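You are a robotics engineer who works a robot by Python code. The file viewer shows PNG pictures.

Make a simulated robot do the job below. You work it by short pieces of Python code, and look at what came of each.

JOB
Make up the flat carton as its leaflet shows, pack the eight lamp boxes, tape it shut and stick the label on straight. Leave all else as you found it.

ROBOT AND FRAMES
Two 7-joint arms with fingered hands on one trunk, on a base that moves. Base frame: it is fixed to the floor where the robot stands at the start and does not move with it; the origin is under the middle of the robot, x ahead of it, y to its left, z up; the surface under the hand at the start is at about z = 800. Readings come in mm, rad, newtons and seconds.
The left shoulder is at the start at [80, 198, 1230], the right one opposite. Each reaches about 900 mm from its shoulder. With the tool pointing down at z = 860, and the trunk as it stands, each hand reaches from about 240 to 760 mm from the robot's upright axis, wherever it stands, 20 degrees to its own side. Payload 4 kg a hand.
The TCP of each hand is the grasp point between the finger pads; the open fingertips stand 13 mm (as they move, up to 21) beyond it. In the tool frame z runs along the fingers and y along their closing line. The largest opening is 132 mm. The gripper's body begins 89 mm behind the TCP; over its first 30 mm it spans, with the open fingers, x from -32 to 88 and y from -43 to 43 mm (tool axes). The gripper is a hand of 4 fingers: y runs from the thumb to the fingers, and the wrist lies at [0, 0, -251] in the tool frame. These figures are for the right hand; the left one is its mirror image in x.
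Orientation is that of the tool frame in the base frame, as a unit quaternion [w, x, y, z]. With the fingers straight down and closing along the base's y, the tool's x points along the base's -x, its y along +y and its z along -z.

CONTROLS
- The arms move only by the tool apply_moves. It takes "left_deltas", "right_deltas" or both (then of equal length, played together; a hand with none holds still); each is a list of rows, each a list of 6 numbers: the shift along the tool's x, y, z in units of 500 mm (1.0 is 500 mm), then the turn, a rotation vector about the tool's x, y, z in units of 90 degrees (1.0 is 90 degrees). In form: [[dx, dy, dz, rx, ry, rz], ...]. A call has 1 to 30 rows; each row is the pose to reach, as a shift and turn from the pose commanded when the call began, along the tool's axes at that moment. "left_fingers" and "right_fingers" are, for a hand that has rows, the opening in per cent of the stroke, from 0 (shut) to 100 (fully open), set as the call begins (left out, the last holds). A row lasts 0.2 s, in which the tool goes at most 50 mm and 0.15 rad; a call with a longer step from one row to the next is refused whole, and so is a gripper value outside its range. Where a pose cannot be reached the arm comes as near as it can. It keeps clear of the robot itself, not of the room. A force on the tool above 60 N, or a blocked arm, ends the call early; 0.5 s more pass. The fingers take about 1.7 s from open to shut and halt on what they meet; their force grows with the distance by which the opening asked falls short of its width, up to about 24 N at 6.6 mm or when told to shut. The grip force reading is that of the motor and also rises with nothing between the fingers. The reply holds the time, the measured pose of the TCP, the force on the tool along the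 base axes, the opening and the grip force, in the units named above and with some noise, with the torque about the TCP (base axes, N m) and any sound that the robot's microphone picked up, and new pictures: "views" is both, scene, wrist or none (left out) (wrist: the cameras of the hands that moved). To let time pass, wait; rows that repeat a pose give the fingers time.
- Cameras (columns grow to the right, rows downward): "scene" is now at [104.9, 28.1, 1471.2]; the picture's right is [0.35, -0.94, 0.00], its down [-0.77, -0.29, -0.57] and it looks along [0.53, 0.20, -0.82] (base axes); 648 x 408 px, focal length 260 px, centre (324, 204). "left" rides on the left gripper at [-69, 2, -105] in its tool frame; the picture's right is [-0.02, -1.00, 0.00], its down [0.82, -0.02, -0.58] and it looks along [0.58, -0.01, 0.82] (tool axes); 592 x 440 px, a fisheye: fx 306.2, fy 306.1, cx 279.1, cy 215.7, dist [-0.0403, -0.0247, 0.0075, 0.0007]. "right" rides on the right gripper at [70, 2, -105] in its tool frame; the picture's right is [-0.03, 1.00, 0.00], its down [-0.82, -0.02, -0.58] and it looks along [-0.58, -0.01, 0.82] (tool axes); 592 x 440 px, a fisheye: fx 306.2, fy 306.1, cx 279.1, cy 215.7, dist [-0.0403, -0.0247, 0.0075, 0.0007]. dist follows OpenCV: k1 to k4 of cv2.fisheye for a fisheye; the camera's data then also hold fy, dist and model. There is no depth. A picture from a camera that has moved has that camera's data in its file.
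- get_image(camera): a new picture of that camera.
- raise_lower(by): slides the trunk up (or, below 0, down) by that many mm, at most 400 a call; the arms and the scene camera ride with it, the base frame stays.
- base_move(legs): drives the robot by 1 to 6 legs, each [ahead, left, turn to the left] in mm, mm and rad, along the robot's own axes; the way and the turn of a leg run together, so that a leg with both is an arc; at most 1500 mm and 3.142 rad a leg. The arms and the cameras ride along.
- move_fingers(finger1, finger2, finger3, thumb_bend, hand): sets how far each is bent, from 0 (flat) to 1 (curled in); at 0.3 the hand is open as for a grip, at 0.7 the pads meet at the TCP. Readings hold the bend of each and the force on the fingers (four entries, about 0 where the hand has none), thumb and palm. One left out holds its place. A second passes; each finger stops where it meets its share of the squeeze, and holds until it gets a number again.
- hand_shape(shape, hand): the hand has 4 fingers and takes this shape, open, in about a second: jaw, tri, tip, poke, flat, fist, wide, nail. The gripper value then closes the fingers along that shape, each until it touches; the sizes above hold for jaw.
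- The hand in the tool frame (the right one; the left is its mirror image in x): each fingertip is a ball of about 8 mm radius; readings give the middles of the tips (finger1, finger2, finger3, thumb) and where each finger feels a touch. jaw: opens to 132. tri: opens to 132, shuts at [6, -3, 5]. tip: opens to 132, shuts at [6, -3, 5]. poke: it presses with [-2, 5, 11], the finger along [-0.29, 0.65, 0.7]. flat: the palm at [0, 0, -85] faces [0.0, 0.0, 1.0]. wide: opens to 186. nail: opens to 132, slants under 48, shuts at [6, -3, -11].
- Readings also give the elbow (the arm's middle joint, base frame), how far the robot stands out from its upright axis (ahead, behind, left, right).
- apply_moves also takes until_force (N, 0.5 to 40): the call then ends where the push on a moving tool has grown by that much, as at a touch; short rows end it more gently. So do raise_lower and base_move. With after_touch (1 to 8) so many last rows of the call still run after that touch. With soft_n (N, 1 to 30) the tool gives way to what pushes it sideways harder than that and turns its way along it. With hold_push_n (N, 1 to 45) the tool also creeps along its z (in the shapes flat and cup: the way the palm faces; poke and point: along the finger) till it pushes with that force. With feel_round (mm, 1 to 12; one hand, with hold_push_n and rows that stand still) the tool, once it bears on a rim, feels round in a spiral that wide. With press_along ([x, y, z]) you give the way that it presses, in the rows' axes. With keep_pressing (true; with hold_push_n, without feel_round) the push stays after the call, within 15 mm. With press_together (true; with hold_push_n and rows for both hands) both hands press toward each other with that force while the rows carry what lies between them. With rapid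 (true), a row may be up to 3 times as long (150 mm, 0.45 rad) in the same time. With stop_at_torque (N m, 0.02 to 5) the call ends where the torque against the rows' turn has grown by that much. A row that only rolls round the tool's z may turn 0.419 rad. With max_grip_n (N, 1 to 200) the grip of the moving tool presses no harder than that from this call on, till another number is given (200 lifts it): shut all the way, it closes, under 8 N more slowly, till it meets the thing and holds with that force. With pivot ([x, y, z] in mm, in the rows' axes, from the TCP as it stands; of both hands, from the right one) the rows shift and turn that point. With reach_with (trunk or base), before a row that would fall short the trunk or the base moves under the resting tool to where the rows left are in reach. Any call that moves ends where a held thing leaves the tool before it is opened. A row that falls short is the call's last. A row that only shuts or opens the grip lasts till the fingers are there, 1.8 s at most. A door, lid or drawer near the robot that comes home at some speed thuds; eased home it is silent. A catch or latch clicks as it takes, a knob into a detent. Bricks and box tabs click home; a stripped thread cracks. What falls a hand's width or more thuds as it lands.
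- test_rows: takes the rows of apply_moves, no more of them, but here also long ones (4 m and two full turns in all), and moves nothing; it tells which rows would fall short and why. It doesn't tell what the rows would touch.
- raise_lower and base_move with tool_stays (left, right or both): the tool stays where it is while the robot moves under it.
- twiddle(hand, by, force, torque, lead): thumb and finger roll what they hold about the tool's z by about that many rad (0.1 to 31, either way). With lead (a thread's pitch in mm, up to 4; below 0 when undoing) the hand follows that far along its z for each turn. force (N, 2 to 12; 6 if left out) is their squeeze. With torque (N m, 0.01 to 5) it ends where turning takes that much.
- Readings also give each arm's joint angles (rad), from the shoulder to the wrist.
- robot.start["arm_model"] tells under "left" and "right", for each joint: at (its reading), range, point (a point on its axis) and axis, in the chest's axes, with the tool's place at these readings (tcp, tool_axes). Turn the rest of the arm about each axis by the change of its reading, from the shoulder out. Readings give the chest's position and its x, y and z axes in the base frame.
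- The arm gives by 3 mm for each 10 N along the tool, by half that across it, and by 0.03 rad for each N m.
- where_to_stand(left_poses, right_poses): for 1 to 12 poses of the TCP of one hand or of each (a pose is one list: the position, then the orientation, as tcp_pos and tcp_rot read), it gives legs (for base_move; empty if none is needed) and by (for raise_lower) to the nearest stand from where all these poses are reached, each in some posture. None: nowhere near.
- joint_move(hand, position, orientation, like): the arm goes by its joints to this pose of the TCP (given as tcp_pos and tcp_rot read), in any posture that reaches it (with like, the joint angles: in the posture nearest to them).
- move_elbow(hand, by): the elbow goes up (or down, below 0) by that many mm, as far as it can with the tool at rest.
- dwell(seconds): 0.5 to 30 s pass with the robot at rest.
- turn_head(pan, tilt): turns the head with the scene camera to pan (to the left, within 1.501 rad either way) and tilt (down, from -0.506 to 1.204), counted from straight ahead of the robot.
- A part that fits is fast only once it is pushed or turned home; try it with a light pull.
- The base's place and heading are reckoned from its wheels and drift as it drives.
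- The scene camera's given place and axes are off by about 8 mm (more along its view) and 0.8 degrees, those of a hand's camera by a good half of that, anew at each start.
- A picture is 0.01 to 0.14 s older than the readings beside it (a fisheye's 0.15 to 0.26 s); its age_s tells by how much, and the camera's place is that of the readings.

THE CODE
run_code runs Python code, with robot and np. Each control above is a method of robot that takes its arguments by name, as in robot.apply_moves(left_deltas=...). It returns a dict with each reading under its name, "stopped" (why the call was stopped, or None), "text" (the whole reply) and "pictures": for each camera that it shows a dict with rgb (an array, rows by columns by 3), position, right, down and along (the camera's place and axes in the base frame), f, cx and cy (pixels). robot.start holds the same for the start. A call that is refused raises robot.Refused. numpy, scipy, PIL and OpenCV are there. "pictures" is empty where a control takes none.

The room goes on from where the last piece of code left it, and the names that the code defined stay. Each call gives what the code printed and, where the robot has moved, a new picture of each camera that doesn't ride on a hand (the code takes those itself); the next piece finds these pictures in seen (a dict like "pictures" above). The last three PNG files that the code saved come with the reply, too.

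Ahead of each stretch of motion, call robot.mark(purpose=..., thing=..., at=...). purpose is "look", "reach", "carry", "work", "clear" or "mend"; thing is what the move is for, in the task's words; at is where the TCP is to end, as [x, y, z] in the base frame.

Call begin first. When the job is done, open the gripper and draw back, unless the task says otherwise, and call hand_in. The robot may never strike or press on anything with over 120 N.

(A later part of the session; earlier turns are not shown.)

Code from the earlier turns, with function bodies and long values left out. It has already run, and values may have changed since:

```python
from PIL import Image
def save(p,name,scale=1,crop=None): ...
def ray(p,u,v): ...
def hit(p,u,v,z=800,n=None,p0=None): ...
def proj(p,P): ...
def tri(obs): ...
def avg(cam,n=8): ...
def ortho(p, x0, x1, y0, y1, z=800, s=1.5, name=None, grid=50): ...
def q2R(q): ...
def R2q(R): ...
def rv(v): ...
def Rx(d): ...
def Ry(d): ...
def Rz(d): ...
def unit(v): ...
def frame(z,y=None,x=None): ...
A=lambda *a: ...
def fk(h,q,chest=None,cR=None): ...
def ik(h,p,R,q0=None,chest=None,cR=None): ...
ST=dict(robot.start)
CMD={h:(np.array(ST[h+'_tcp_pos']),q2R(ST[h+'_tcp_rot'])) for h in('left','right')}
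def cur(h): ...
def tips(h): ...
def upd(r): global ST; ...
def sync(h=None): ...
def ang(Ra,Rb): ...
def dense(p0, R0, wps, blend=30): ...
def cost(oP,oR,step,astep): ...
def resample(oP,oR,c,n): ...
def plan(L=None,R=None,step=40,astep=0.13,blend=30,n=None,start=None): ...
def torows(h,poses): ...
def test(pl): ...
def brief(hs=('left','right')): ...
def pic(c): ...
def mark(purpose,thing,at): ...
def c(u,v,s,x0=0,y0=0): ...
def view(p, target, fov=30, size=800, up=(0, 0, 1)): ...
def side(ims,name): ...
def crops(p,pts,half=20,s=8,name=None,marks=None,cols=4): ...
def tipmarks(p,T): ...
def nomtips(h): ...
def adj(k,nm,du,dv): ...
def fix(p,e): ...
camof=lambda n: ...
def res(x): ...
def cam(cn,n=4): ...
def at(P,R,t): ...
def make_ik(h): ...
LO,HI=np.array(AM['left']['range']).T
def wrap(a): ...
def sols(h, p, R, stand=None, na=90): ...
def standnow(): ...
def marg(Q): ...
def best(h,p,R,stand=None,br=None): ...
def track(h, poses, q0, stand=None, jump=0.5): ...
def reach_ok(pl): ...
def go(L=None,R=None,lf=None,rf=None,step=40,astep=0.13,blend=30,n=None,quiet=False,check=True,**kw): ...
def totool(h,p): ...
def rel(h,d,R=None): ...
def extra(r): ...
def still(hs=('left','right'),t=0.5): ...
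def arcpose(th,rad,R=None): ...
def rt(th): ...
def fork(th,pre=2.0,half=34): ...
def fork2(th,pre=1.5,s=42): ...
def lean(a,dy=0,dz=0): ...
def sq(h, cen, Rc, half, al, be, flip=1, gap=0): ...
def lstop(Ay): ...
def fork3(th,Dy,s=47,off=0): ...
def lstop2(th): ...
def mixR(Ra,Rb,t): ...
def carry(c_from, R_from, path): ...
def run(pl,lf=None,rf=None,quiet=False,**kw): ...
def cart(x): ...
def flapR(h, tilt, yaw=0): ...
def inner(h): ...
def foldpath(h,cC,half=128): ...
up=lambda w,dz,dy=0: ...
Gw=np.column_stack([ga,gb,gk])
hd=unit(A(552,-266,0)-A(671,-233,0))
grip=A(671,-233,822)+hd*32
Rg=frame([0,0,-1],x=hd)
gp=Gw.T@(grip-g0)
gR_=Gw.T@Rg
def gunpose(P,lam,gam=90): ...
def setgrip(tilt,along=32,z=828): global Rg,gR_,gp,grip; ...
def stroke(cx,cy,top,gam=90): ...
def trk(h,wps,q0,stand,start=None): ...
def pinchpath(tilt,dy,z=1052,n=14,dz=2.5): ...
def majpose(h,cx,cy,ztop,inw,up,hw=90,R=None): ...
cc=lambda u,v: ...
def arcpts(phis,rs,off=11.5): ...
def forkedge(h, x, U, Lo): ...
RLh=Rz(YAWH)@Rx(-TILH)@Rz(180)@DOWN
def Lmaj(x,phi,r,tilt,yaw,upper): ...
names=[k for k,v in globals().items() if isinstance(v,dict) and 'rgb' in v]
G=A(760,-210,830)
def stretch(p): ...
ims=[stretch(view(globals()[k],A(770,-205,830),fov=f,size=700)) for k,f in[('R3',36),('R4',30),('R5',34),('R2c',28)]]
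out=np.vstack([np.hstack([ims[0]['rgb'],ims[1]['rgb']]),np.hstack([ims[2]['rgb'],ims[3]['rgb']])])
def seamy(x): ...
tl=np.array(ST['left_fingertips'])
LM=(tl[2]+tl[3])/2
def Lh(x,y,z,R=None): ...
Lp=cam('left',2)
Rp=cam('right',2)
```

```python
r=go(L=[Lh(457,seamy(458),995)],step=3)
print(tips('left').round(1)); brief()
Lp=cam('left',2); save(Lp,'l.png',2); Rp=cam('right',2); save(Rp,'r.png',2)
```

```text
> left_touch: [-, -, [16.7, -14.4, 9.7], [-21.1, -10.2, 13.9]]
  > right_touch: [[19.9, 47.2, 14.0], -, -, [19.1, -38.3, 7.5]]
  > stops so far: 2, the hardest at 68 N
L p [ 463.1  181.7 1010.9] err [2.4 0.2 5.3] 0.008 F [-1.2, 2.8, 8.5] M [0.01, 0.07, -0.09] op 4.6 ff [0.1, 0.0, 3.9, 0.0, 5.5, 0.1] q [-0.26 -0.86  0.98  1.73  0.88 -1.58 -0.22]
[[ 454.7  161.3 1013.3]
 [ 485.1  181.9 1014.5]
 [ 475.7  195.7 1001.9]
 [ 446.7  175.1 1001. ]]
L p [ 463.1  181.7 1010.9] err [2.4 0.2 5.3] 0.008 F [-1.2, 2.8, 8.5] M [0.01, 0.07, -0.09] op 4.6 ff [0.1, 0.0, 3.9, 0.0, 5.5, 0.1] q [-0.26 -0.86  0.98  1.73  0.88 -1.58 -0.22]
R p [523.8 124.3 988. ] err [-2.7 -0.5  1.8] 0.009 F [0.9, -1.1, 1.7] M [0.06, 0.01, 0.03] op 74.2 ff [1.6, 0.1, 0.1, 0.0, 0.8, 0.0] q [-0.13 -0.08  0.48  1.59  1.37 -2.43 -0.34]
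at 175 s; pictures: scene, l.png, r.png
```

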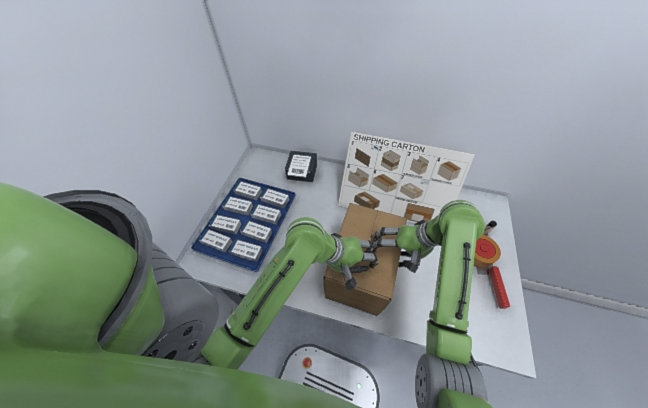

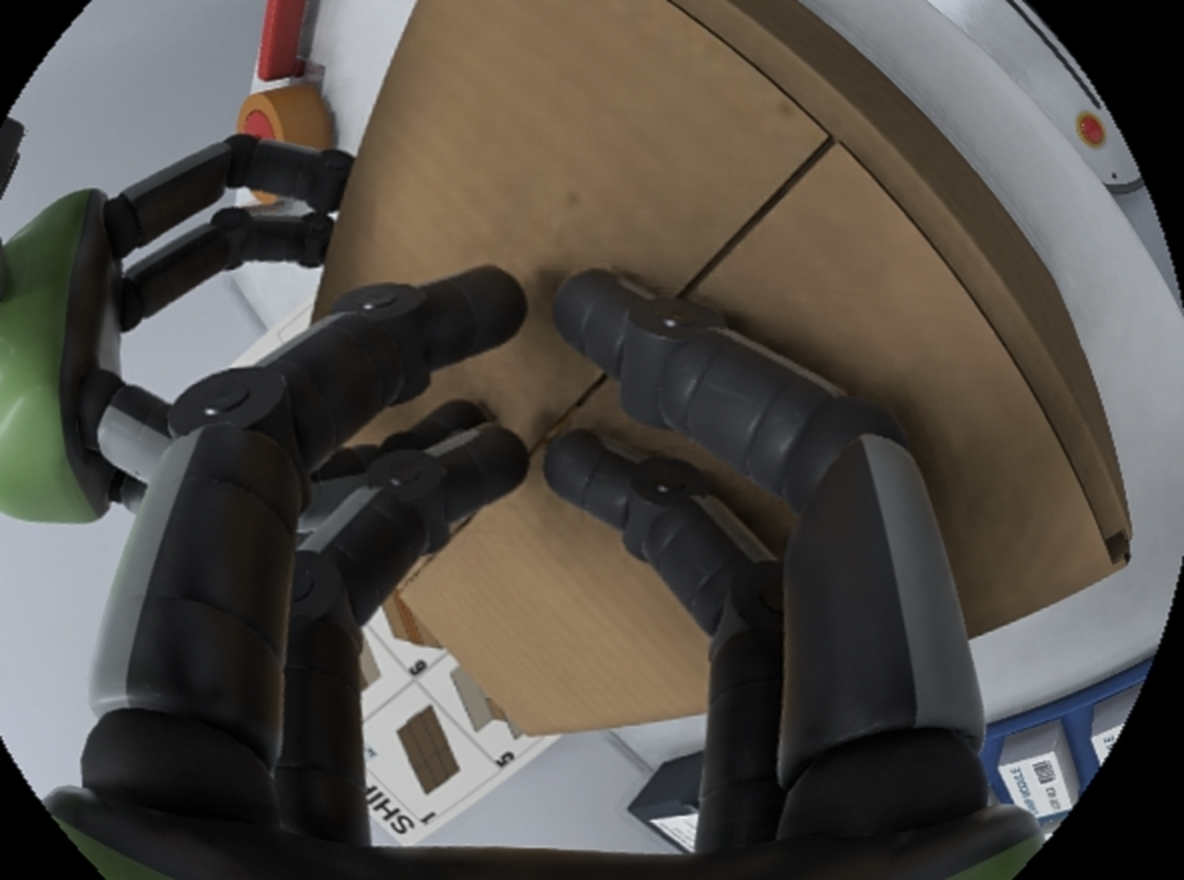

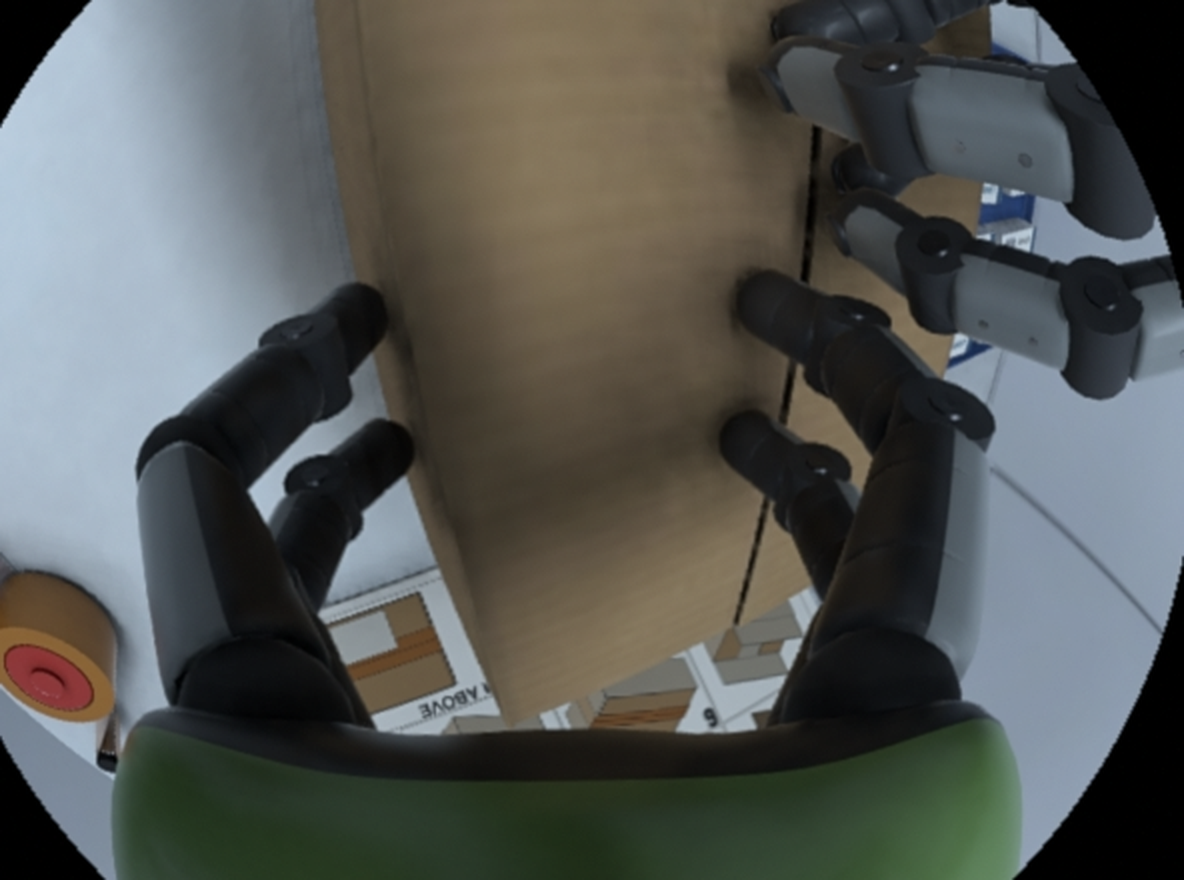

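```python
print(standnow(), ST['chest position'])
for k in ST: 
    if 'joint' in k or 'elbow' in k: print(k,ST[k])
print(LO,HI)
setgrip(0,along=28,z=824)
p0,R0=CMD['right']
pre=(grip+A(0,0,70),Rg)
wp=[(p0+A(0,-25,25),R0),(A(580,-60,1010),mixR(R0,Rg,0.5)),(grip+A(-10,30,110),Rg),pre,(grip,Rg)]
pl=plan(R=wp); print(len(pl['right'])); print(test(pl))
q0=ST['right_joints'] if 'right_joints' in ST else None; print([k for k in ST])
```

```text
(68.6, 170.8, -0.0019999973333397333, 1432.6) [68.6, 170.8, 1432.6]
left_joint angles [-0.26, -0.859, 0.976, 1.73, 0.881, -1.583, -0.223]
left_elbow [77.3, 384.4, 1163.1]
right_joint angles [-0.133, -0.084, 0.483, 1.593, 1.374, -2.433, -0.34]
right_elbow [232.4, -16.3, 1125.2]
right joints allow a turn about the tool's z of [3.665, -2.793]
left joints allow a turn about the tool's z of [2.793, -3.316]
[-1.8675  -1.      -0.45379  0.03491 -2.86234 -2.86234 -3.00197] [1.8675  2.16421 1.65806 2.56563 2.86234 2.86234 3.00197]
13
every row is in reach
['stopped', 'text', 'time_s', 'left_tcp_pos', 'left_tcp_rot', 'left_contact_force', 'left_moment', 'left_opening', 'left_grasp_force', 'left_shape', 'left_bend', 'left_finger forces', 'left_fingertips', 'left_joint angles', 'left_elbow', 'right_tcp_pos', 'right_tcp_rot', 'right_contact_force', 'right_moment', 'right_opening', 'right_grasp_force', 'right_shape', 'right_bend', 'right_finger forces', 'right_fingertips', 'right_joint angles', 'right_elbow', 'trunk travel left (down, up)', 'robot x, y, heading', 'stands out', 'chest position', 'chest axes', 'head pan, tilt', 'pictures', 'arm_model', "right joints allow a turn about the tool's z of", 'right hand out of reach, approached as far as the arm can', "left joints allow a turn about the tool's z of", 'left_mean force', 'right_mean force', 'stopped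 in row 7 (left hand)', 'left_touch', 'right_touch', 'stopped in row 9 (right hand)', 'stopped in row 7 (right hand)', 'stopped in row 4 (right hand)', 'stopped in row 4 (left hand)', 'stops so far', 'stopped in row 8 (right hand)', 'stopped in row 3 (right hand)']
at 175 s; pictures: scene
```

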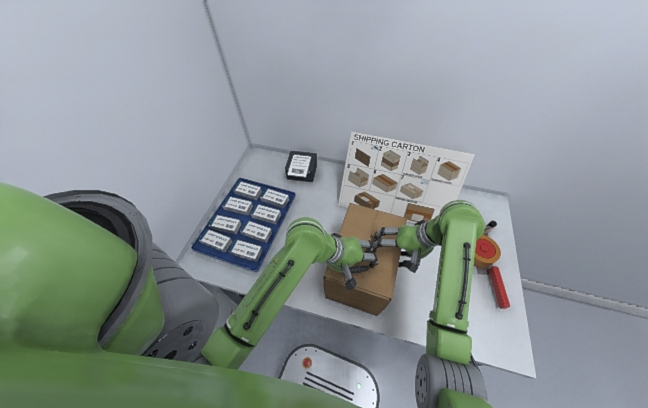

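```python
setgrip(0,along=33,z=826)
p0,R0=CMD['right']
pre=(grip+A(0,0,60),Rg)
wp=[(p0+A(0,-25,22),R0),(A(570,-50,1010),mixR(R0,Rg,0.5)),(grip+A(-10,30,110),Rg),pre]
mark('work','hold both bottom long flaps shut at the seam',Lh(457,seamy(458)+1.5,991.5)[0])
r=go(L=[Lh(457,seamy(458)+1.5,991.5)],step=4)
mark('reach','tape gun handle',pre[0])
r=go(R=wp,step=38,blend=40)
brief(); print(ST['chest position'],tips('left').round(1))
G1=cam('right',3); save(G1,'r.png',2); Lp=cam('left',2); save(Lp,'l.png',2)
```

```text
> left_touch: [-, -, [16.8, -14.6, 9.6], [-19.5, -10.5, 13.1]]
  > right_touch: [-, -, -, [18.2, -37.7, 8.6]]
  > stops so far: 2, the hardest at 68 N
L p [ 462.6  182.1 1010.1] err [ 1.9 -0.9  8. ] 0.009 F [0.0, 0.4, 13.2] M [0.03, 0.07, -0.05] op 4.6 ff [0.1, 0.1, 6.4, 0.0, 7.0, 0.0] q [-0.26 -0.86  0.97  1.73  0.88 -1.57 -0.23]
  > left_touch: [-, -, [18.1, -16.8, 10.4], [-19.4, -10.6, 13.9]]
  > stops so far: 2, the hardest at 68 N
R p [ 640.1 -242.1  893.1] err [ 0.9 -0.3  2.1] 0.008 F [-0.3, -0.3, 0.4] M [-0.03, -0.02, 0.0] op 74.5 ff [0.0, 0.1, 0.0, 0.0, 0.1, 0.1] q [ 0.41  0.6   0.1   0.84  0.6  -1.86 -1.66]
L p [ 463.2  181.2 1010.8] err [ 2.5 -1.8  8.7] 0.007 F [-0.9, 0.2, 16.4] M [0.03, 0.08, -0.06] op 4.6 ff [0.0, 0.0, 7.4, 0.0, 9.0, 0.1] q [-0.25 -0.86  0.97  1.73  0.89 -1.58 -0.23]
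R p [ 640.1 -242.1  893.1] err [ 0.9 -0.3  2.1] 0.008 F [-0.3, -0.3, 0.4] M [-0.03, -0.02, 0.0] op 74.5 ff [0.0, 0.1, 0.0, 0.0, 0.1, 0.1] q [ 0.41  0.6   0.1   0.84  0.6  -1.86 -1.66]
[67.7, 169.8, 1433.4] [[ 454.7  160.8 1013.3]
 [ 485.2  181.4 1014.5]
 [ 475.1  195.5 1001. ]
 [ 445.4  174.  1000.2]]
at 179 s; pictures: scene, r.png, l.png
```

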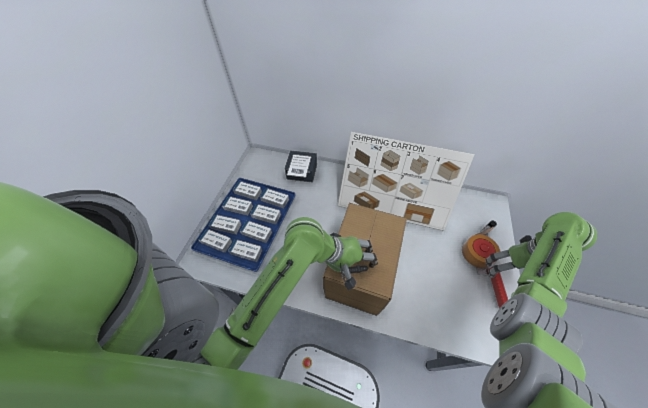

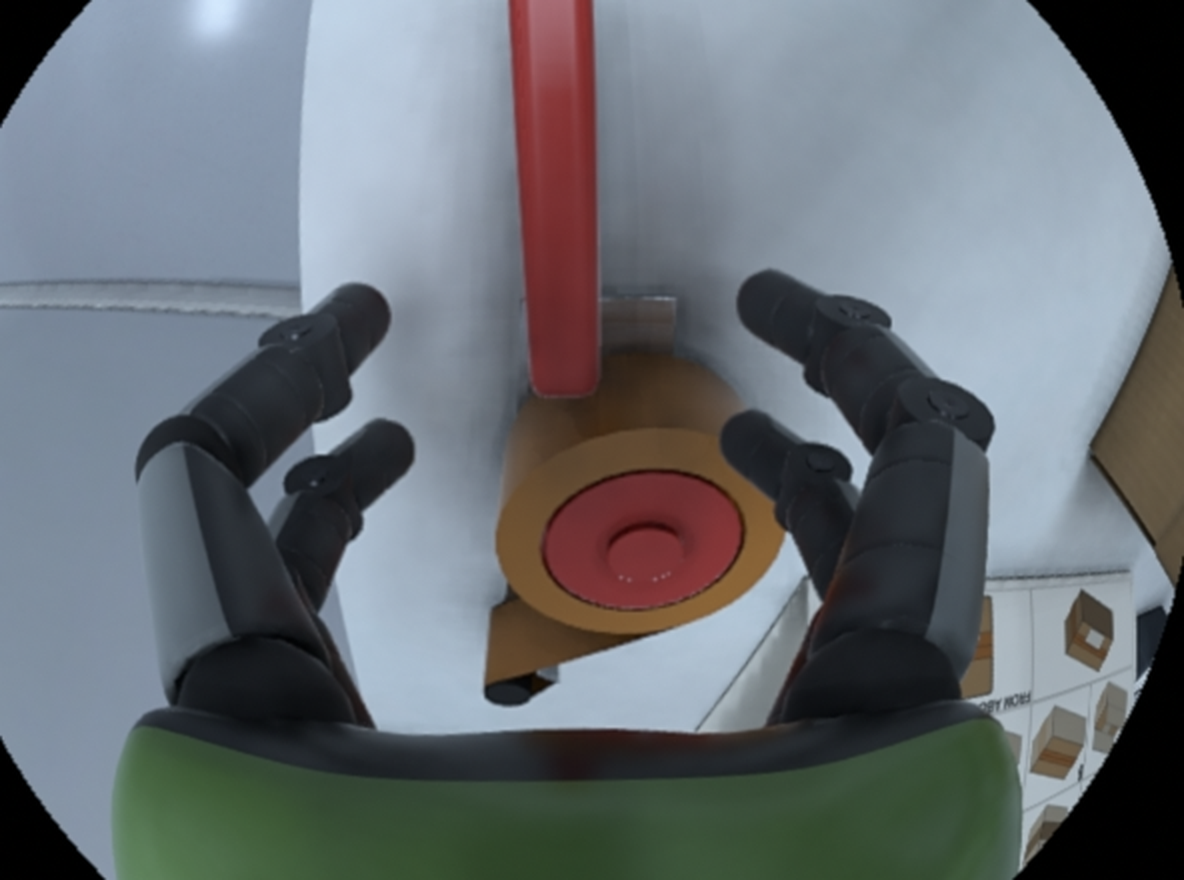

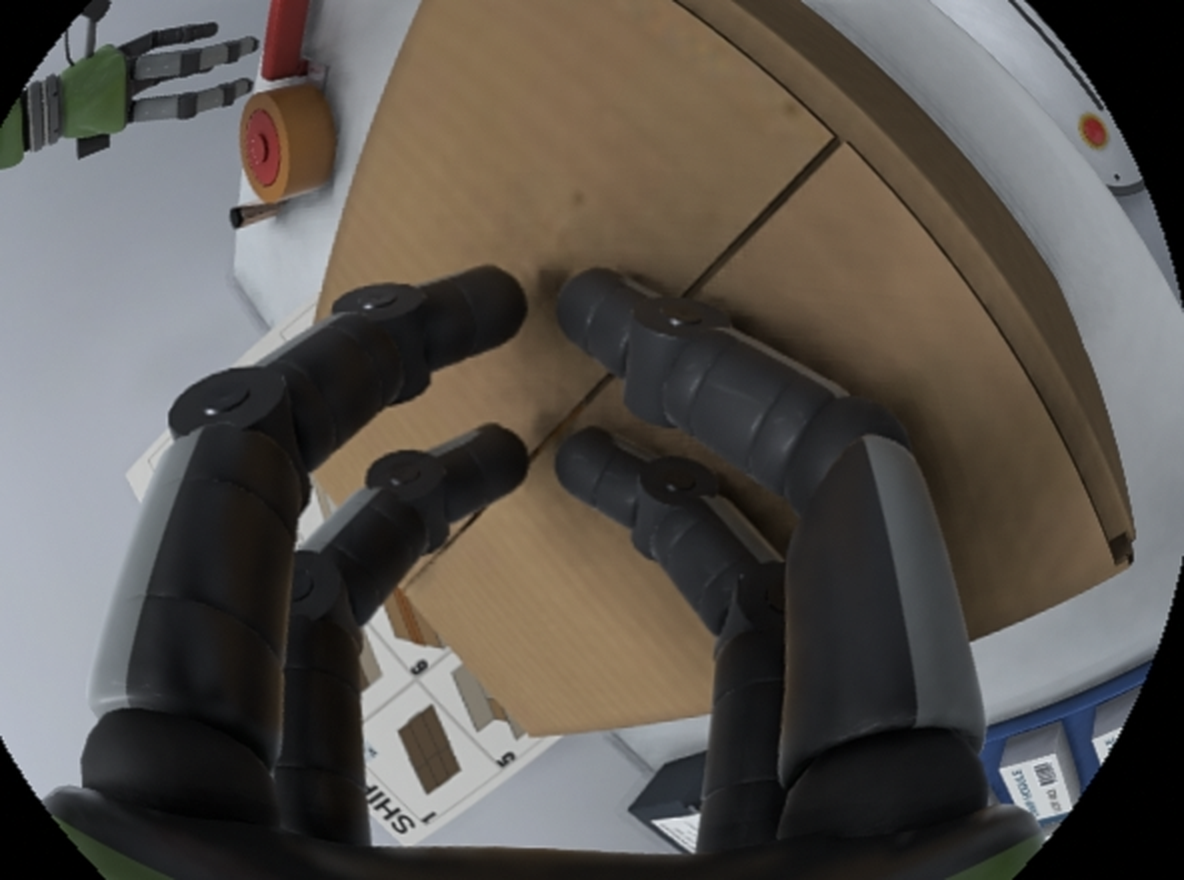

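```python
def h2(p,u,v,z): return hit(p,u/2-.25,v/2-.25,z=z).round(1)
for z in (843,):
    print('handle end',h2(G1,535,397,z),h2(G1,596,397,z),'handle far',h2(G1,512,10,z),h2(G1,592,10,z))
print('roll top',h2(G1,497,535,855),h2(G1,785,530,855),h2(G1,640,429,855),h2(G1,630,633,855))
print('roller',h2(G1,509,692,854),'blade',h2(G1,557,678,854))
print('plate',h2(G1,676,298,803),h2(G1,522,298,803))
o=ortho(G1,520,900,-320,-110,z=855,s=3,name='o1.png',grid=20)
o=ortho(G1,520,900,-320,-110,z=843,s=3,name='o2.png',grid=20)
Lp=cam('left',5)
v=view(Lp,A(700,-220,830),fov=34,size=1000); save(stretch(v),'v.png'); VL=v
```

```text
handle end [ 675.4 -243.8  843. ] [ 670.9 -225.2  843. ] handle far [ 562.7 -275.5  843. ] [ 558.1 -256.   843. ]
roll top [ 726.8 -245.9  855. ] [ 702.2 -144.   855. ] [ 671.6 -211.7  855. ] [ 773.2 -181.5  855. ]
roller [ 837.9 -221.8  854. ] blade [ 818.2 -202.4  854. ]
plate [ 646.9 -199.4  803. ] [ 660.6 -253.2  803. ]
at 179 s; pictures: o1.png, o2.png, v.png
```

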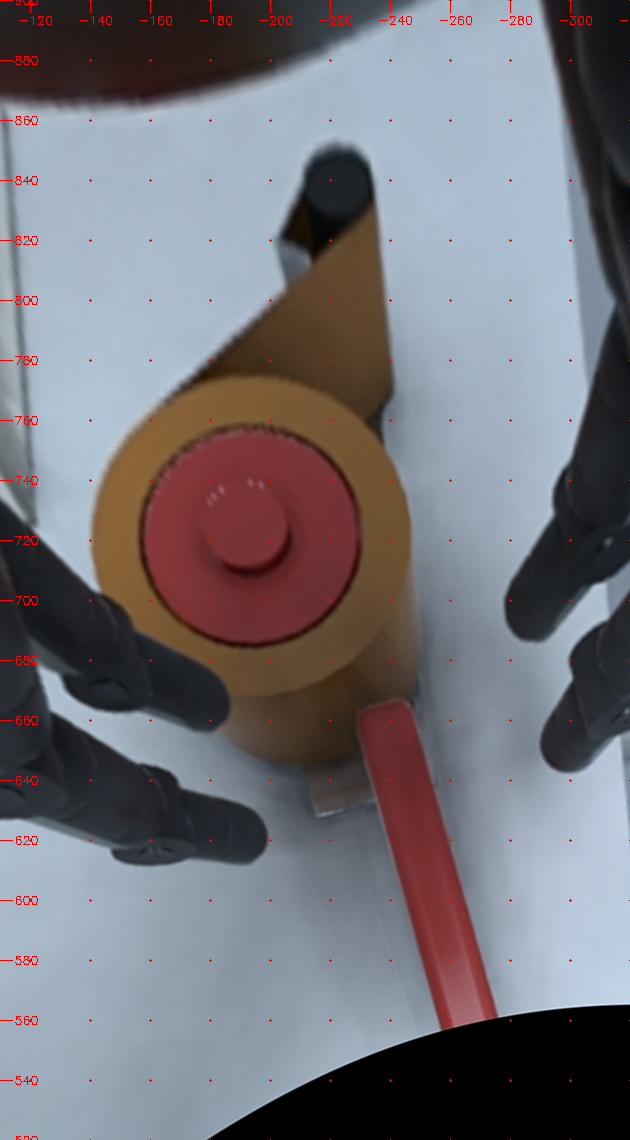

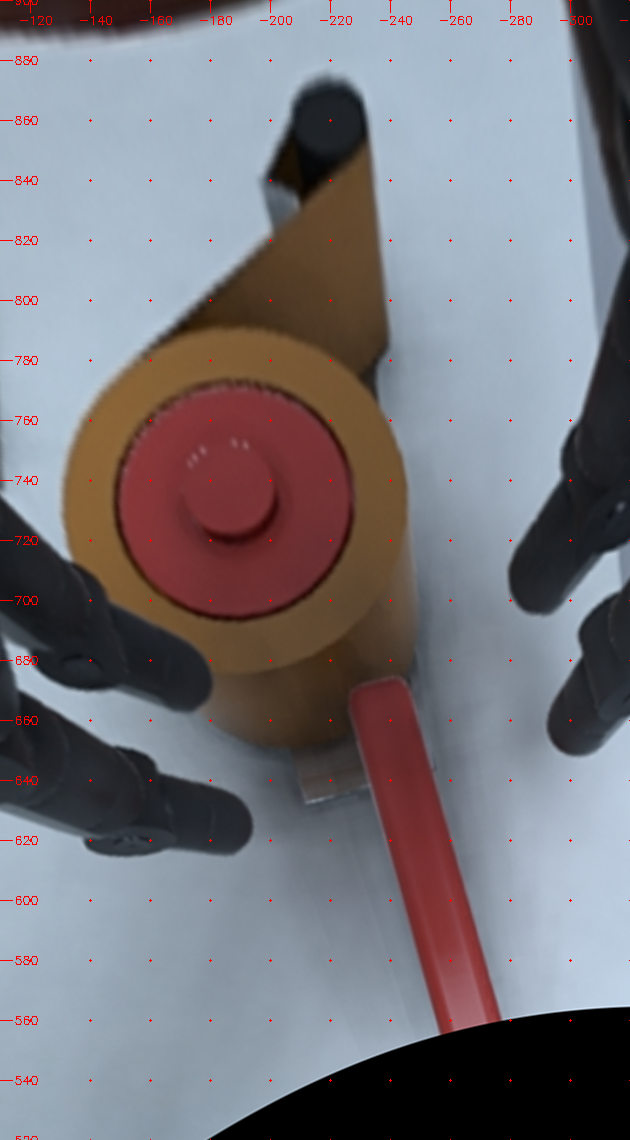

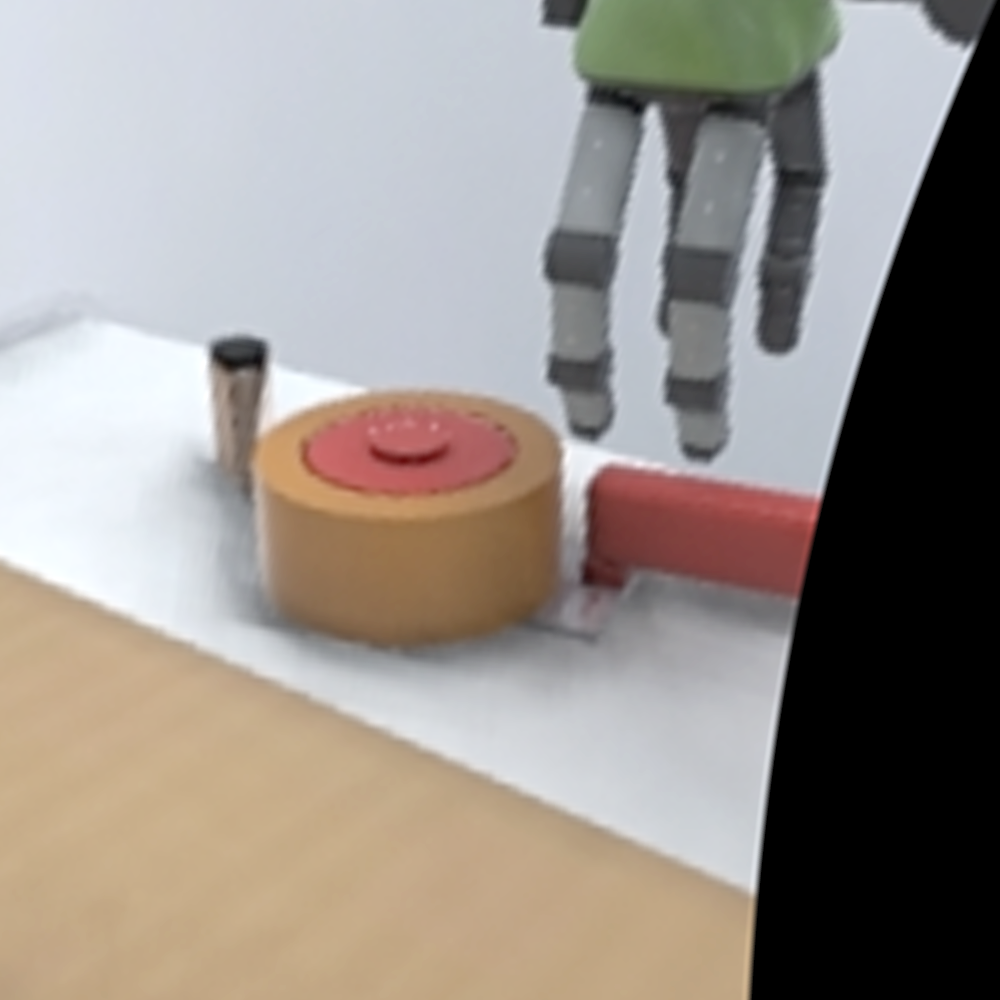

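```python
g0=A(839,-222,829)
def setgrip(tilt,along=32,z=828):
    global gp,gR_,grip,Rg
    t=np.radians(tilt); Rg=frame(A(0,0,-1)*np.cos(t)-hd*np.sin(t),x=hd)
    grip=at(A(672,-235,z)+hd*along,Rg,A(0,0,5)); gp=Gw.T@(grip-g0); gR_=Gw.T@Rg
setgrip(0,along=33,z=823)
mark('reach','tape gun handle',grip)
r=go(R=[(grip,Rg)],rf=32,step=20,max_grip_n=200)
r=go(R=[(grip,Rg)],rf=0,max_grip_n=200)
print(np.array(ST['right_fingertips']),ST['right_bend'],ST['right_grasp_force'])
G2=cam('right',3); save(G2,'r.png',2)
```

```text
> left_touch: [-, -, [17.7, -16.5, 10.0], [-20.7, -10.9, 14.5]]
  > stops so far: 2, the hardest at 68 N
R p [ 640.6 -240.9  828.2] err [0.4 2.9 0.2] 0.008 F [-0.3, -0.2, -0.6] M [-0.04, 0.0, 0.03] op 41.1 ff [0.0, 0.1, 0.0, 0.1, 0.0, 0.0] q [ 0.41  0.78 -0.09  0.57  0.44 -1.5  -1.82]
  > left_mean force: [-1.15, -0.07, 16.69]
  > left_touch: [-, -, [18.6, -16.1, 9.6], [-20.6, -10.4, 13.9]]
  > right_mean force: [-0.13, -0.29, 0.15]
  > right_touch: [[18.3, 11.9, 5.3], [-18.1, 11.7, 4.8], [-17.8, -9.4, 3.8], [18.4, -9.8, 4.8]]
  > stops so far: 2, the hardest at 68 N
R p [ 640.8 -241.3  828.7] err [0.6 2.5 0.7] 0.008 F [0.1, 0.7, -0.2] M [-0.04, 0.07, 0.05] op 17.4 ff [21.7, 21.7, 20.1, 0.0, 22.9, 0.1] q [ 0.41  0.78 -0.08  0.58  0.44 -1.51 -1.81]
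[[ 17.7  17.3   4.8]
 [-17.3  15.7   4.3]
 [-18.2 -14.3   4.3]
 [ 18.  -15.4   4.5]] [0.65, 0.65, 0.66, 0.65] 24.2
at 183 s; pictures: scene, r.png
```

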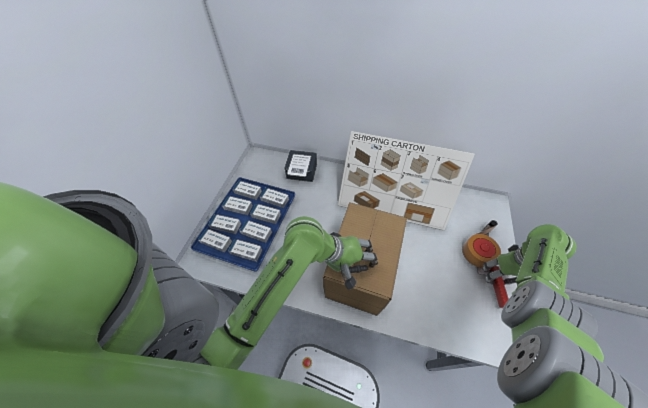

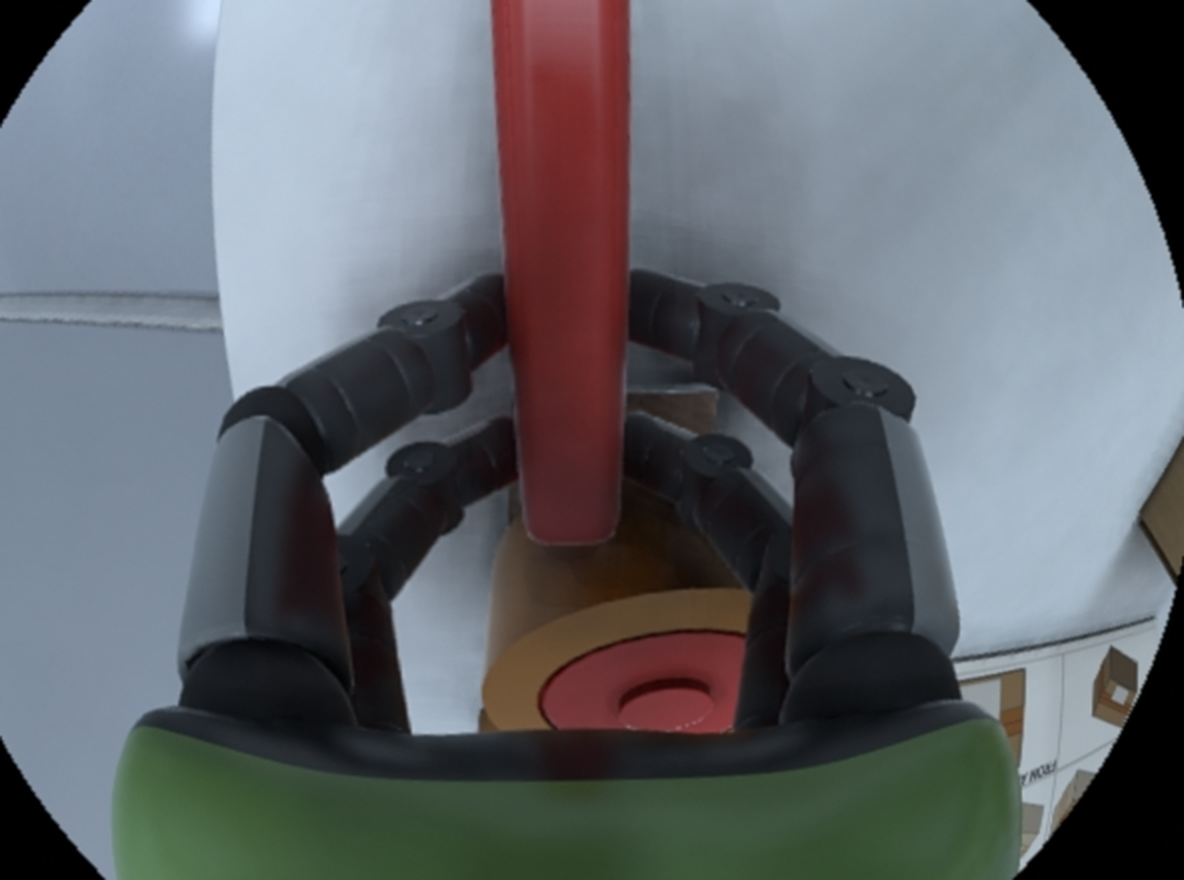

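```python
gun_home=cur('right'); gun_home_cmd=CMD['right']
gp=Gw.T@(gun_home[0]-g0); gR_=Gw.T@gun_home[1]; print(gp,gR_.round(3))
CX,CY,TOP,GAM=519,187.5,992,91.9
def gpose(s,z,lam,dy=0):
    d=Rz(GAM)@A(0,1,0); lft=Rz(GAM-90)@A(0,1,0)
    return gunpose(A(CX,CY,TOP)+d*s+A(0,0,z)+lft*dy,lam,GAM)
def gunpts(p,R):
    G=R@gR_.T; o=p-G@gp
    return {k:o+G@A(*v) for k,v in dict(roller=(0,0,0),rollerL=(0,0,-28),rollerR=(0,0,26),roll=(112,44,0),hend=(292,-8,0),blade=(16,21,0)).items()}
p0,R0=CMD['right']; Ps,Rs=gpose(-160,35,-8)
wp=[(p0+A(0,0,50),R0),(A(600,-210,960),mixR(R0,Rs,0.25)),(A(600,-140,1080),mixR(R0,Rs,0.65)),(A(660,30,1200),mixR(R0,Rs,0.95)),(Ps,Rs),gpose(-160,-50,-8)]
q0=np.array(ST['right_joint angles'])
pl=plan(R=wp,step=35,astep=0.12,blend=50); ps=pl['right']; print(len(ps))
m,path=track('right',ps,q0,standnow()); print(m); print(path[::3] if m>-5 else path)
for p,R in ps[::2]: g=gunpts(p,R); print(p.round(),g['roller'].round(),g['roll'].round())
print(test({'right':ps[:30]}))
```

```text
[199.03144775   6.49713835  -0.3       ] [[ 0.99   0.141 -0.008]
 [-0.141  0.99   0.002]
 [-0.008  0.001 -1.   ]]
27
-9
7
[ 640. -244.  862.] [ 838. -225.  860.] [ 721. -195.  861.]
[ 624. -230.  910.] [ 821. -237.  882.] [ 711. -193.  903.]
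[ 609. -216.  944.] [ 797. -246.  886.] [ 699. -190.  927.]
[ 602. -200.  977.] [ 773. -247.  888.] [ 691. -184.  948.]
[ 600. -182. 1008.] [ 749. -241.  890.] [ 686. -175.  968.]
[ 600. -164. 1039.] [ 721. -228.  894.] [ 680. -164.  987.]
[ 603. -141. 1071.] [ 691. -203.  905.] [ 673. -146. 1009.]
[ 614. -100. 1108.] [ 669. -155.  924.] [ 674. -108. 1035.]
[ 633.  -47. 1145.] [656. -89. 952.] [ 681.  -54. 1064.]
[ 651.    6. 1182.] [645. -18. 984.] [ 689.    2. 1095.]
[ 672.   66. 1205.] [ 649.   55. 1007.] [ 702.   64. 1115.]
[ 692.  129. 1214.] [ 664.  123. 1017.] [ 720.  129. 1123.]
[ 711.  189. 1205.] [ 678.  188. 1008.] [ 737.  190. 1113.]
[ 713.  194. 1138.] [679. 193. 942.] [ 738.  195. 1047.]
right hand would fall short: row 8, 9, 10, 11, 12, 13, 14, 15, 16, 17, 18, 19, 20, 21, 22, 23, 24, 25, 26 (row 8: the arm is stretched; short by 8.0 mm and 0.052 rad; another posture of the arm reaches the last pose; with reach_with the robot looks for a place from which the rows are in reach)
at 183 s; pictures: scene
```

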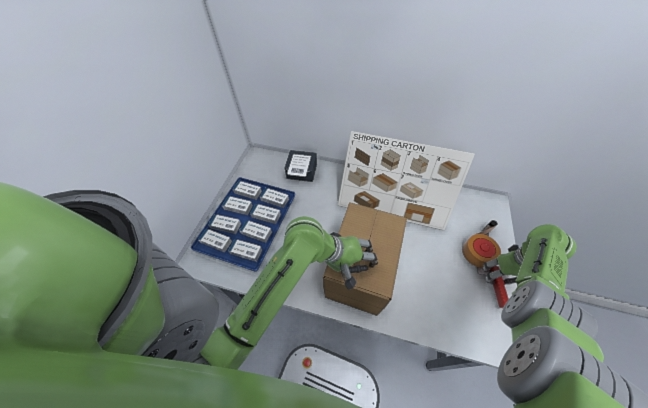

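```python
def tryp(wp,show=False):
    pl=plan(R=wp,step=35,astep=0.12,blend=50); ps=pl['right']
    m,path=track('right',ps,q0,standnow()); print(len(ps),m, path if m<-5 else '')
    if show and m>-5:
        for (p,R),q in list(zip(ps,path))[::2]: g=gunpts(p,R); print(p.round(),g['rollerL'].round(),g['roll'].round(),q)
    return pl
for X,Y in [(560,0),(540,30),(520,50)]:
    wp=[(p0+A(0,0,45),R0),(A(X+10,-190+Y*0.3,960),mixR(R0,Rs,0.2)),(A(X,-110+Y,1070),mixR(R0,Rs,0.6)),(A(X+60,50+Y*0.5,1210),mixR(R0,Rs,0.95)),(Ps+A(0,0,10),Rs),gpose(-160,-50,-8)]
    pl=tryp(wp,True)
```

```text
26 -0.28 
[ 639. -243.  862.] [ 837. -225.  832.] [ 720. -195.  862.] [ 0.41  0.6   0.25  0.53  0.5  -1.66 -1.75]
[ 606. -217.  916.] [ 799. -221.  860.] [ 692. -180.  908.] [ 0.41  0.47  0.44  0.63  0.78 -2.12 -1.39]
[ 578. -191.  958.] [ 758. -214.  872.] [ 667. -165.  940.] [ 0.43  0.43  0.69  0.43  1.04 -2.4  -1.05]
[ 568. -168.  991.] [ 729. -205.  876.] [ 657. -153.  962.] [ 0.44  0.53  0.72  0.24  1.31 -2.62 -0.72]
[ 565. -146. 1020.] [ 700. -192.  879.] [ 650. -140.  979.] [ 0.45  0.7   0.67  0.01  1.5  -2.71 -0.49]
[ 563. -124. 1050.] [ 669. -170.  885.] [ 642. -125.  997.] [ 0.47  0.8   0.58 -0.06  1.9  -2.98 -0.05]
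[ 568.  -93. 1084.] [ 641. -133.  901.] [ 637.  -98. 1020.] [ 0.47  0.7   0.45  0.34  2.35 -3.14  0.5 ]
[ 584.  -47. 1125.] [623. -74. 930.] [ 641.  -54. 1050.] [ 0.44  0.62  0.61  0.26  2.61 -3.14  0.83]
[ 602.    2. 1168.] [609.  -7. 967.] [ 647.   -4. 1085.] [ 0.39  0.48  0.86  0.15  2.85 -3.14  1.14]
[ 625.   54. 1205.] [ 606.   66. 1005.] [ 658.   52. 1116.] [ 0.32  0.35  0.79  0.52  2.66 -2.69  1.11]
[ 660.  112. 1220.] [ 632.  132. 1022.] [ 689.  111. 1130.] [ 0.2   0.44  0.59  0.68  2.44 -2.35  0.97]
[ 697.  170. 1227.] [ 664.  194. 1030.] [ 723.  170. 1136.] [ 0.09  0.57  0.51  0.58  2.29 -2.11  0.8 ]
[ 713.  194. 1173.] [678. 221. 977.] [ 738.  195. 1081.] [ 0.05  0.74  0.31  0.39  2.23 -2.03  0.54]
26 -0.28 
[ 638. -243.  863.] [ 836. -224.  832.] [ 720. -195.  862.] [ 0.41  0.59  0.26  0.53  0.5  -1.66 -1.75]
[ 599. -215.  912.] [ 793. -217.  859.] [ 686. -177.  905.] [ 0.41  0.4   0.53  0.62  0.76 -2.1  -1.41]
[ 561. -184.  954.] [ 743. -205.  872.] [ 651. -157.  938.] [ 0.42  0.3   0.76  0.55  1.09 -2.48 -1.  ]
[ 548. -155.  988.] [ 711. -192.  876.] [ 637. -139.  960.] [ 0.43  0.34  0.88  0.32  1.4  -2.72 -0.62]
[ 545. -128. 1017.] [ 683. -173.  878.] [ 631. -122.  978.] [ 0.44  0.47  0.93  0.04  1.61 -2.82 -0.36]
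[ 543. -101. 1047.] [ 651. -147.  884.] [ 622. -101.  995.] [ 0.44  0.59  0.93 -0.19  1.8  -2.87 -0.15]
[ 547.  -68. 1081.] [ 622. -109.  899.] [ 617.  -73. 1018.] [ 0.44  0.47  0.81  0.21  2.35 -3.14  0.5 ]
[ 562.  -26. 1122.] [604. -54. 928.] [ 621.  -33. 1048.] [ 0.41  0.42  0.9   0.17  2.61 -3.14  0.83]
[ 581.   18. 1165.] [590.   8. 964.] [ 627.   12. 1082.] [ 0.37  0.32  1.07  0.1   2.84 -3.14  1.13]
[ 606.   67. 1204.] [ 587.   78. 1004.] [ 639.   64. 1116.] [ 0.3   0.21  0.97  0.48  2.63 -2.66  1.08]
[ 648.  120. 1220.] [ 620.  139. 1022.] [ 677.  119. 1130.] [ 0.19  0.34  0.73  0.65  2.43 -2.33  0.96]
[ 694.  172. 1227.] [ 661.  196. 1030.] [ 720.  172. 1136.] [ 0.09  0.53  0.56  0.56  2.29 -2.11  0.79]
[ 713.  194. 1173.] [678. 221. 977.] [ 738.  195. 1082.] [ 0.05  0.73  0.31  0.39  2.23 -2.03  0.54]
27 -0.28 
[ 638. -243.  862.] [ 836. -224.  832.] [ 720. -195.  861.] [ 0.41  0.59  0.25  0.53  0.5  -1.66 -1.75]
[ 596. -216.  908.] [ 791. -216.  857.] [ 682. -177.  901.] [ 0.42  0.36  0.55  0.63  0.74 -2.07 -1.45]
[ 550. -185.  946.] [ 735. -203.  870.] [ 639. -156.  932.] [ 0.43  0.18  0.87  0.55  1.02 -2.41 -1.09]
[ 530. -153.  981.] [ 698. -187.  876.] [ 619. -135.  956.] [ 0.43  0.18  1.07  0.29  1.29 -2.63 -0.75]
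[ 525. -123. 1010.] [ 670. -166.  877.] [ 612. -114.  973.] [ 0.43  0.27  1.09  0.13  1.66 -2.9  -0.32]
[ 523.  -93. 1039.] [ 640. -139.  882.] [604. -91. 990.] [ 0.43  0.38  1.14 -0.14  1.85 -2.96 -0.09]
[ 525.  -60. 1071.] [ 610. -103.  894.] [ 598.  -64. 1010.] [ 0.43  0.3   1.03  0.15  2.29 -3.14  0.43]
[ 537.  -23. 1109.] [589. -56. 917.] [ 599.  -30. 1038.] [ 0.41  0.28  1.08  0.13  2.53 -3.14  0.73]
[ 555.   18. 1151.] [574.   1. 951.] [ 605.   11. 1071.] [ 0.38  0.21  1.2   0.08  2.77 -3.14  1.04]
[ 575.   60. 1193.] [565.  64. 992.] [ 612.   56. 1105.] [ 0.32  0.08  1.19  0.33  2.72 -2.83  1.11]
[ 617.  108. 1216.] [ 591.  126. 1018.] [ 646.  106. 1126.] [ 0.23  0.17  0.93  0.61  2.48 -2.41  1.  ]
[ 667.  153. 1225.] [ 636.  175. 1028.] [ 695.  153. 1134.] [ 0.13  0.41  0.65  0.66  2.34 -2.19  0.89]
[ 711.  193. 1206.] [ 676.  219. 1010.] [ 736.  193. 1115.] [ 0.05  0.65  0.45  0.45  2.24 -2.03  0.65]
[ 713.  194. 1138.] [678. 221. 942.] [ 738.  195. 1047.] [ 0.05  0.91  0.09  0.27  2.21 -2.02  0.36]
at 183 s; pictures: none, as the robot has not moved
```

```python
def swtw(Ra,Rb,ts,tt,bias=0):
    ax=np.cross(Ra[:,2],Rb[:,2]); an=np.arctan2(np.linalg.norm(ax),Ra[:,2]@Rb[:,2]); ax=unit(ax)
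    Rm=rv(ax*an)@Ra; D=Rm.T@Rb; tw=np.arctan2(D[1,0],D[0,0])
    return Rz(-bias)@rv(ax*an*ts)@Ra@rv(A(0,0,tw*tt))
for X,Y,b in [(590,0,0),(590,0,20),(600,20,30)]:
    wp=[(p0+A(0,0,45),R0),(A(X+20,-200+Y*0.3,960),swtw(R0,Rs,0.15,0.2,b*0.3)),(A(X,-120+Y,1070),swtw(R0,Rs,0.5,0.55,b)),(A(X+40,40+Y*0.5,1210),swtw(R0,Rs,0.9,0.92,b*0.7)),(Ps+A(0,0,10),Rs),gpose(-160,-50,-8)]
    pl=tryp(wp,True)
```

```text
26 0.0 
[ 640. -243.  863.] [ 838. -225.  833.] [ 721. -195.  862.] [ 0.41  0.59  0.26  0.53  0.5  -1.65 -1.75]
[ 624. -220.  920.] [ 821. -236.  886.] [ 713. -189.  922.] [ 0.43  0.39  0.59  0.56  0.75 -1.97 -1.44]
[ 611. -196.  963.] [ 800. -243.  914.] [ 705. -182.  963.] [ 0.46  0.34  0.68  0.64  1.04 -2.26 -1.06]
[ 603. -173.  998.] [ 778. -241.  925.] [ 698. -174.  991.] [ 0.48  0.32  0.83  0.5   1.29 -2.42 -0.76]
[ 597. -150. 1029.] [ 751. -232.  930.] [ 689. -164. 1013.] [ 0.51  0.32  0.91  0.43  1.56 -2.59 -0.42]
[ 594. -123. 1062.] [ 723. -210.  934.] [ 681. -148. 1033.] [ 0.52  0.31  1.07  0.22  1.74 -2.63 -0.19]
[ 598.  -88. 1098.] [ 697. -167.  941.] [ 676. -117. 1053.] [ 0.5   0.32  1.09  0.19  2.04 -2.77  0.19]
[ 608.  -46. 1134.] [ 674. -106.  954.] [ 675.  -73. 1073.] [ 0.46  0.37  1.13  0.04  2.19 -2.76  0.42]
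[ 619.   -4. 1171.] [649. -39. 976.] [ 673.  -26. 1096.] [ 0.41  0.36  1.15  0.04  2.35 -2.72  0.65]
[ 636.   47. 1206.] [ 633.   40. 1005.] [ 675.   34. 1121.] [ 0.33  0.29  1.11  0.2   2.4  -2.53  0.81]
[ 666.  107. 1220.] [ 648.  117. 1020.] [ 699.  101. 1131.] [ 0.21  0.37  0.87  0.42  2.34 -2.3   0.83]
[ 699.  168. 1227.] [ 669.  190. 1029.] [ 726.  167. 1136.] [ 0.09  0.53  0.69  0.38  2.26 -2.1   0.72]
[ 713.  194. 1173.] [678. 221. 977.] [ 738.  195. 1082.] [ 0.05  0.74  0.4   0.24  2.22 -2.02  0.48]
28 0.36 
[ 640. -243.  863.] [ 838. -226.  833.] [ 721. -195.  862.] [ 0.41  0.59  0.26  0.53  0.5  -1.65 -1.75]
[ 626. -223.  913.] [ 824. -244.  881.] [ 716. -194.  916.] [ 0.43  0.41  0.53  0.6   0.73 -1.95 -1.43]
[ 614. -204.  950.] [ 803. -260.  908.] [ 709. -193.  952.] [ 0.46  0.33  0.64  0.7   0.97 -2.18 -1.09]
[ 607. -184.  981.] [ 779. -270.  922.] [ 701. -193.  979.] [ 0.49  0.27  0.73  0.71  1.2  -2.35 -0.76]
[ 601. -165. 1007.] [ 752. -272.  928.] [ 692. -191.  999.] [ 0.52  0.2   0.9   0.61  1.38 -2.41 -0.51]
[ 597. -147. 1033.] [ 722. -267.  932.] [ 681. -187. 1016.] [ 0.55  0.11  1.06  0.54  1.53 -2.43 -0.28]
[ 594. -124. 1062.] [ 691. -246.  935.] [ 669. -174. 1033.] [ 0.57  0.02  1.21  0.49  1.67 -2.43 -0.06]
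[ 597.  -91. 1096.] [ 666. -199.  941.] [ 662. -144. 1051.] [ 0.56 -0.03  1.3   0.45  1.84 -2.44  0.19]
[ 608.  -48. 1133.] [ 652. -126.  953.] [ 664.  -94. 1072.] [ 0.51 -0.01  1.29  0.43  2.03 -2.46  0.45]
[ 619.   -4. 1171.] [637. -47. 976.] [ 664.  -40. 1096.] [ 0.45 -0.01  1.18  0.6   2.19 -2.4   0.71]
[ 636.   48. 1206.] [ 631.   42. 1005.] [ 672.   26. 1121.] [ 0.36  0.03  1.01  0.78  2.24 -2.24  0.87]
[ 667.  108. 1220.] [ 649.  120. 1020.] [ 698.   97. 1131.] [ 0.22  0.25  0.72  0.85  2.23 -2.12  0.9 ]
[ 699.  169. 1227.] [ 669.  191. 1029.] [ 726.  166. 1136.] [ 0.1   0.51  0.52  0.68  2.24 -2.05  0.81]
[ 713.  194. 1173.] [678. 221. 977.] [ 738.  195. 1081.] [ 0.05  0.77  0.14  0.58  2.23 -2.03  0.59]
29 0.4 
[ 640. -243.  862.] [ 838. -226.  833.] [ 722. -195.  862.] [ 0.41  0.6   0.25  0.53  0.5  -1.65 -1.75]
[ 632. -223.  910.] [ 829. -244.  878.] [ 722. -193.  912.] [ 0.42  0.45  0.45  0.64  0.72 -1.94 -1.42]
[ 624. -202.  944.] [ 812. -261.  905.] [ 718. -192.  947.] [ 0.44  0.37  0.54  0.74  0.93 -2.15 -1.09]
[ 618. -182.  973.] [ 790. -272.  920.] [ 712. -192.  973.] [ 0.46  0.29  0.68  0.75  1.13 -2.27 -0.79]
[ 613. -162.  998.] [ 763. -276.  928.] [ 704. -190.  993.] [ 0.49  0.18  0.9   0.63  1.27 -2.29 -0.57]
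[ 609. -142. 1021.] [ 733. -272.  931.] [ 692. -185. 1009.] [ 0.51  0.07  1.08  0.56  1.38 -2.28 -0.37]
[ 605. -121. 1045.] [ 700. -259.  934.] [ 678. -178. 1024.] [ 0.53 -0.04  1.13  0.68  1.53 -2.31 -0.1 ]
[ 604.  -95. 1073.] [ 671. -228.  937.] [ 666. -159. 1039.] [ 0.54 -0.12  1.15  0.8   1.67 -2.32  0.17]
[ 611.  -59. 1108.] [ 654. -167.  944.] [ 663. -120. 1058.] [ 0.51 -0.1   1.07  0.92  1.86 -2.35  0.47]
[ 622.  -18. 1146.] [646. -90. 960.] [ 667.  -69. 1080.] [ 0.47 -0.09  1.06  0.91  2.   -2.29  0.65]
[ 633.   23. 1184.] [638.  -8. 986.] [ 670.  -14. 1105.] [ 0.41 -0.09  1.05  0.93  2.07 -2.15  0.78]
[ 655.   79. 1214.] [ 644.   83. 1013.] [ 686.   58. 1127.] [ 0.29  0.03  0.89  0.96  2.12 -2.02  0.86]
[ 685.  139. 1224.] [ 662.  156. 1025.] [ 714.  130. 1134.] [ 0.16  0.28  0.78  0.71  2.17 -2.01  0.81]
[ 712.  192. 1206.] [ 677.  218. 1010.] [ 737.  192. 1115.] [ 0.05  0.68  0.3   0.62  2.24 -2.03  0.7 ]
[ 713.  194. 1138.] [678. 221. 942.] [ 738.  195. 1047.] [ 0.05  0.92 -0.03  0.43  2.22 -2.02  0.42]
at 183 s; pictures: none, as the robot has not moved
```

```python
X,Y,b=590,0,22
wpg=[(A(X+20,-200+Y*0.3,960),swtw(R0,Rs,0.15,0.2,b*0.3)),(A(X,-120+Y,1070),swtw(R0,Rs,0.5,0.55,b)),(A(X+40,40+Y*0.5,1210),swtw(R0,Rs,0.9,0.92,b*0.7)),(Ps,Rs)]
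mark('carry','tape gun to the far end of the bottom seam',Ps)
r=go(R=[(p0+A(-3,3,40),R0)],step=15)
print(np.array(ST['right_fingertips']))
G3=cam('right',3); side([G2['rgb'],G3['rgb']],'r.png')
```

```text
> left_touch: [-, -, [17.1, -15.5, 9.6], [-20.8, -11.8, 14.1]]
  > right_touch: [[18.1, 12.4, 5.2], [-17.9, 11.4, 5.1], [-18.1, -10.7, 4.5], [18.1, -9.8, 4.7]]
  > stops so far: 2, the hardest at 68 N
R p [ 638.1 -240.5  869.8] err [0.9 0.3 1.8] 0.004 F [0.1, 0.2, -4.4] M [-0.17, 0.3, 0.01] op 17.4 ff [23.6, 20.9, 19.7, 0.0, 24.8, 0.1] q [ 0.4   0.62  0.07  0.78  0.55 -1.78 -1.69]
[[ 17.7  17.3   4.8]
 [-18.2  16.8   5.2]
 [-18.2 -14.3   4.3]
 [ 17.2 -14.2   4.3]]
at 184 s; pictures: scene, r.png
```

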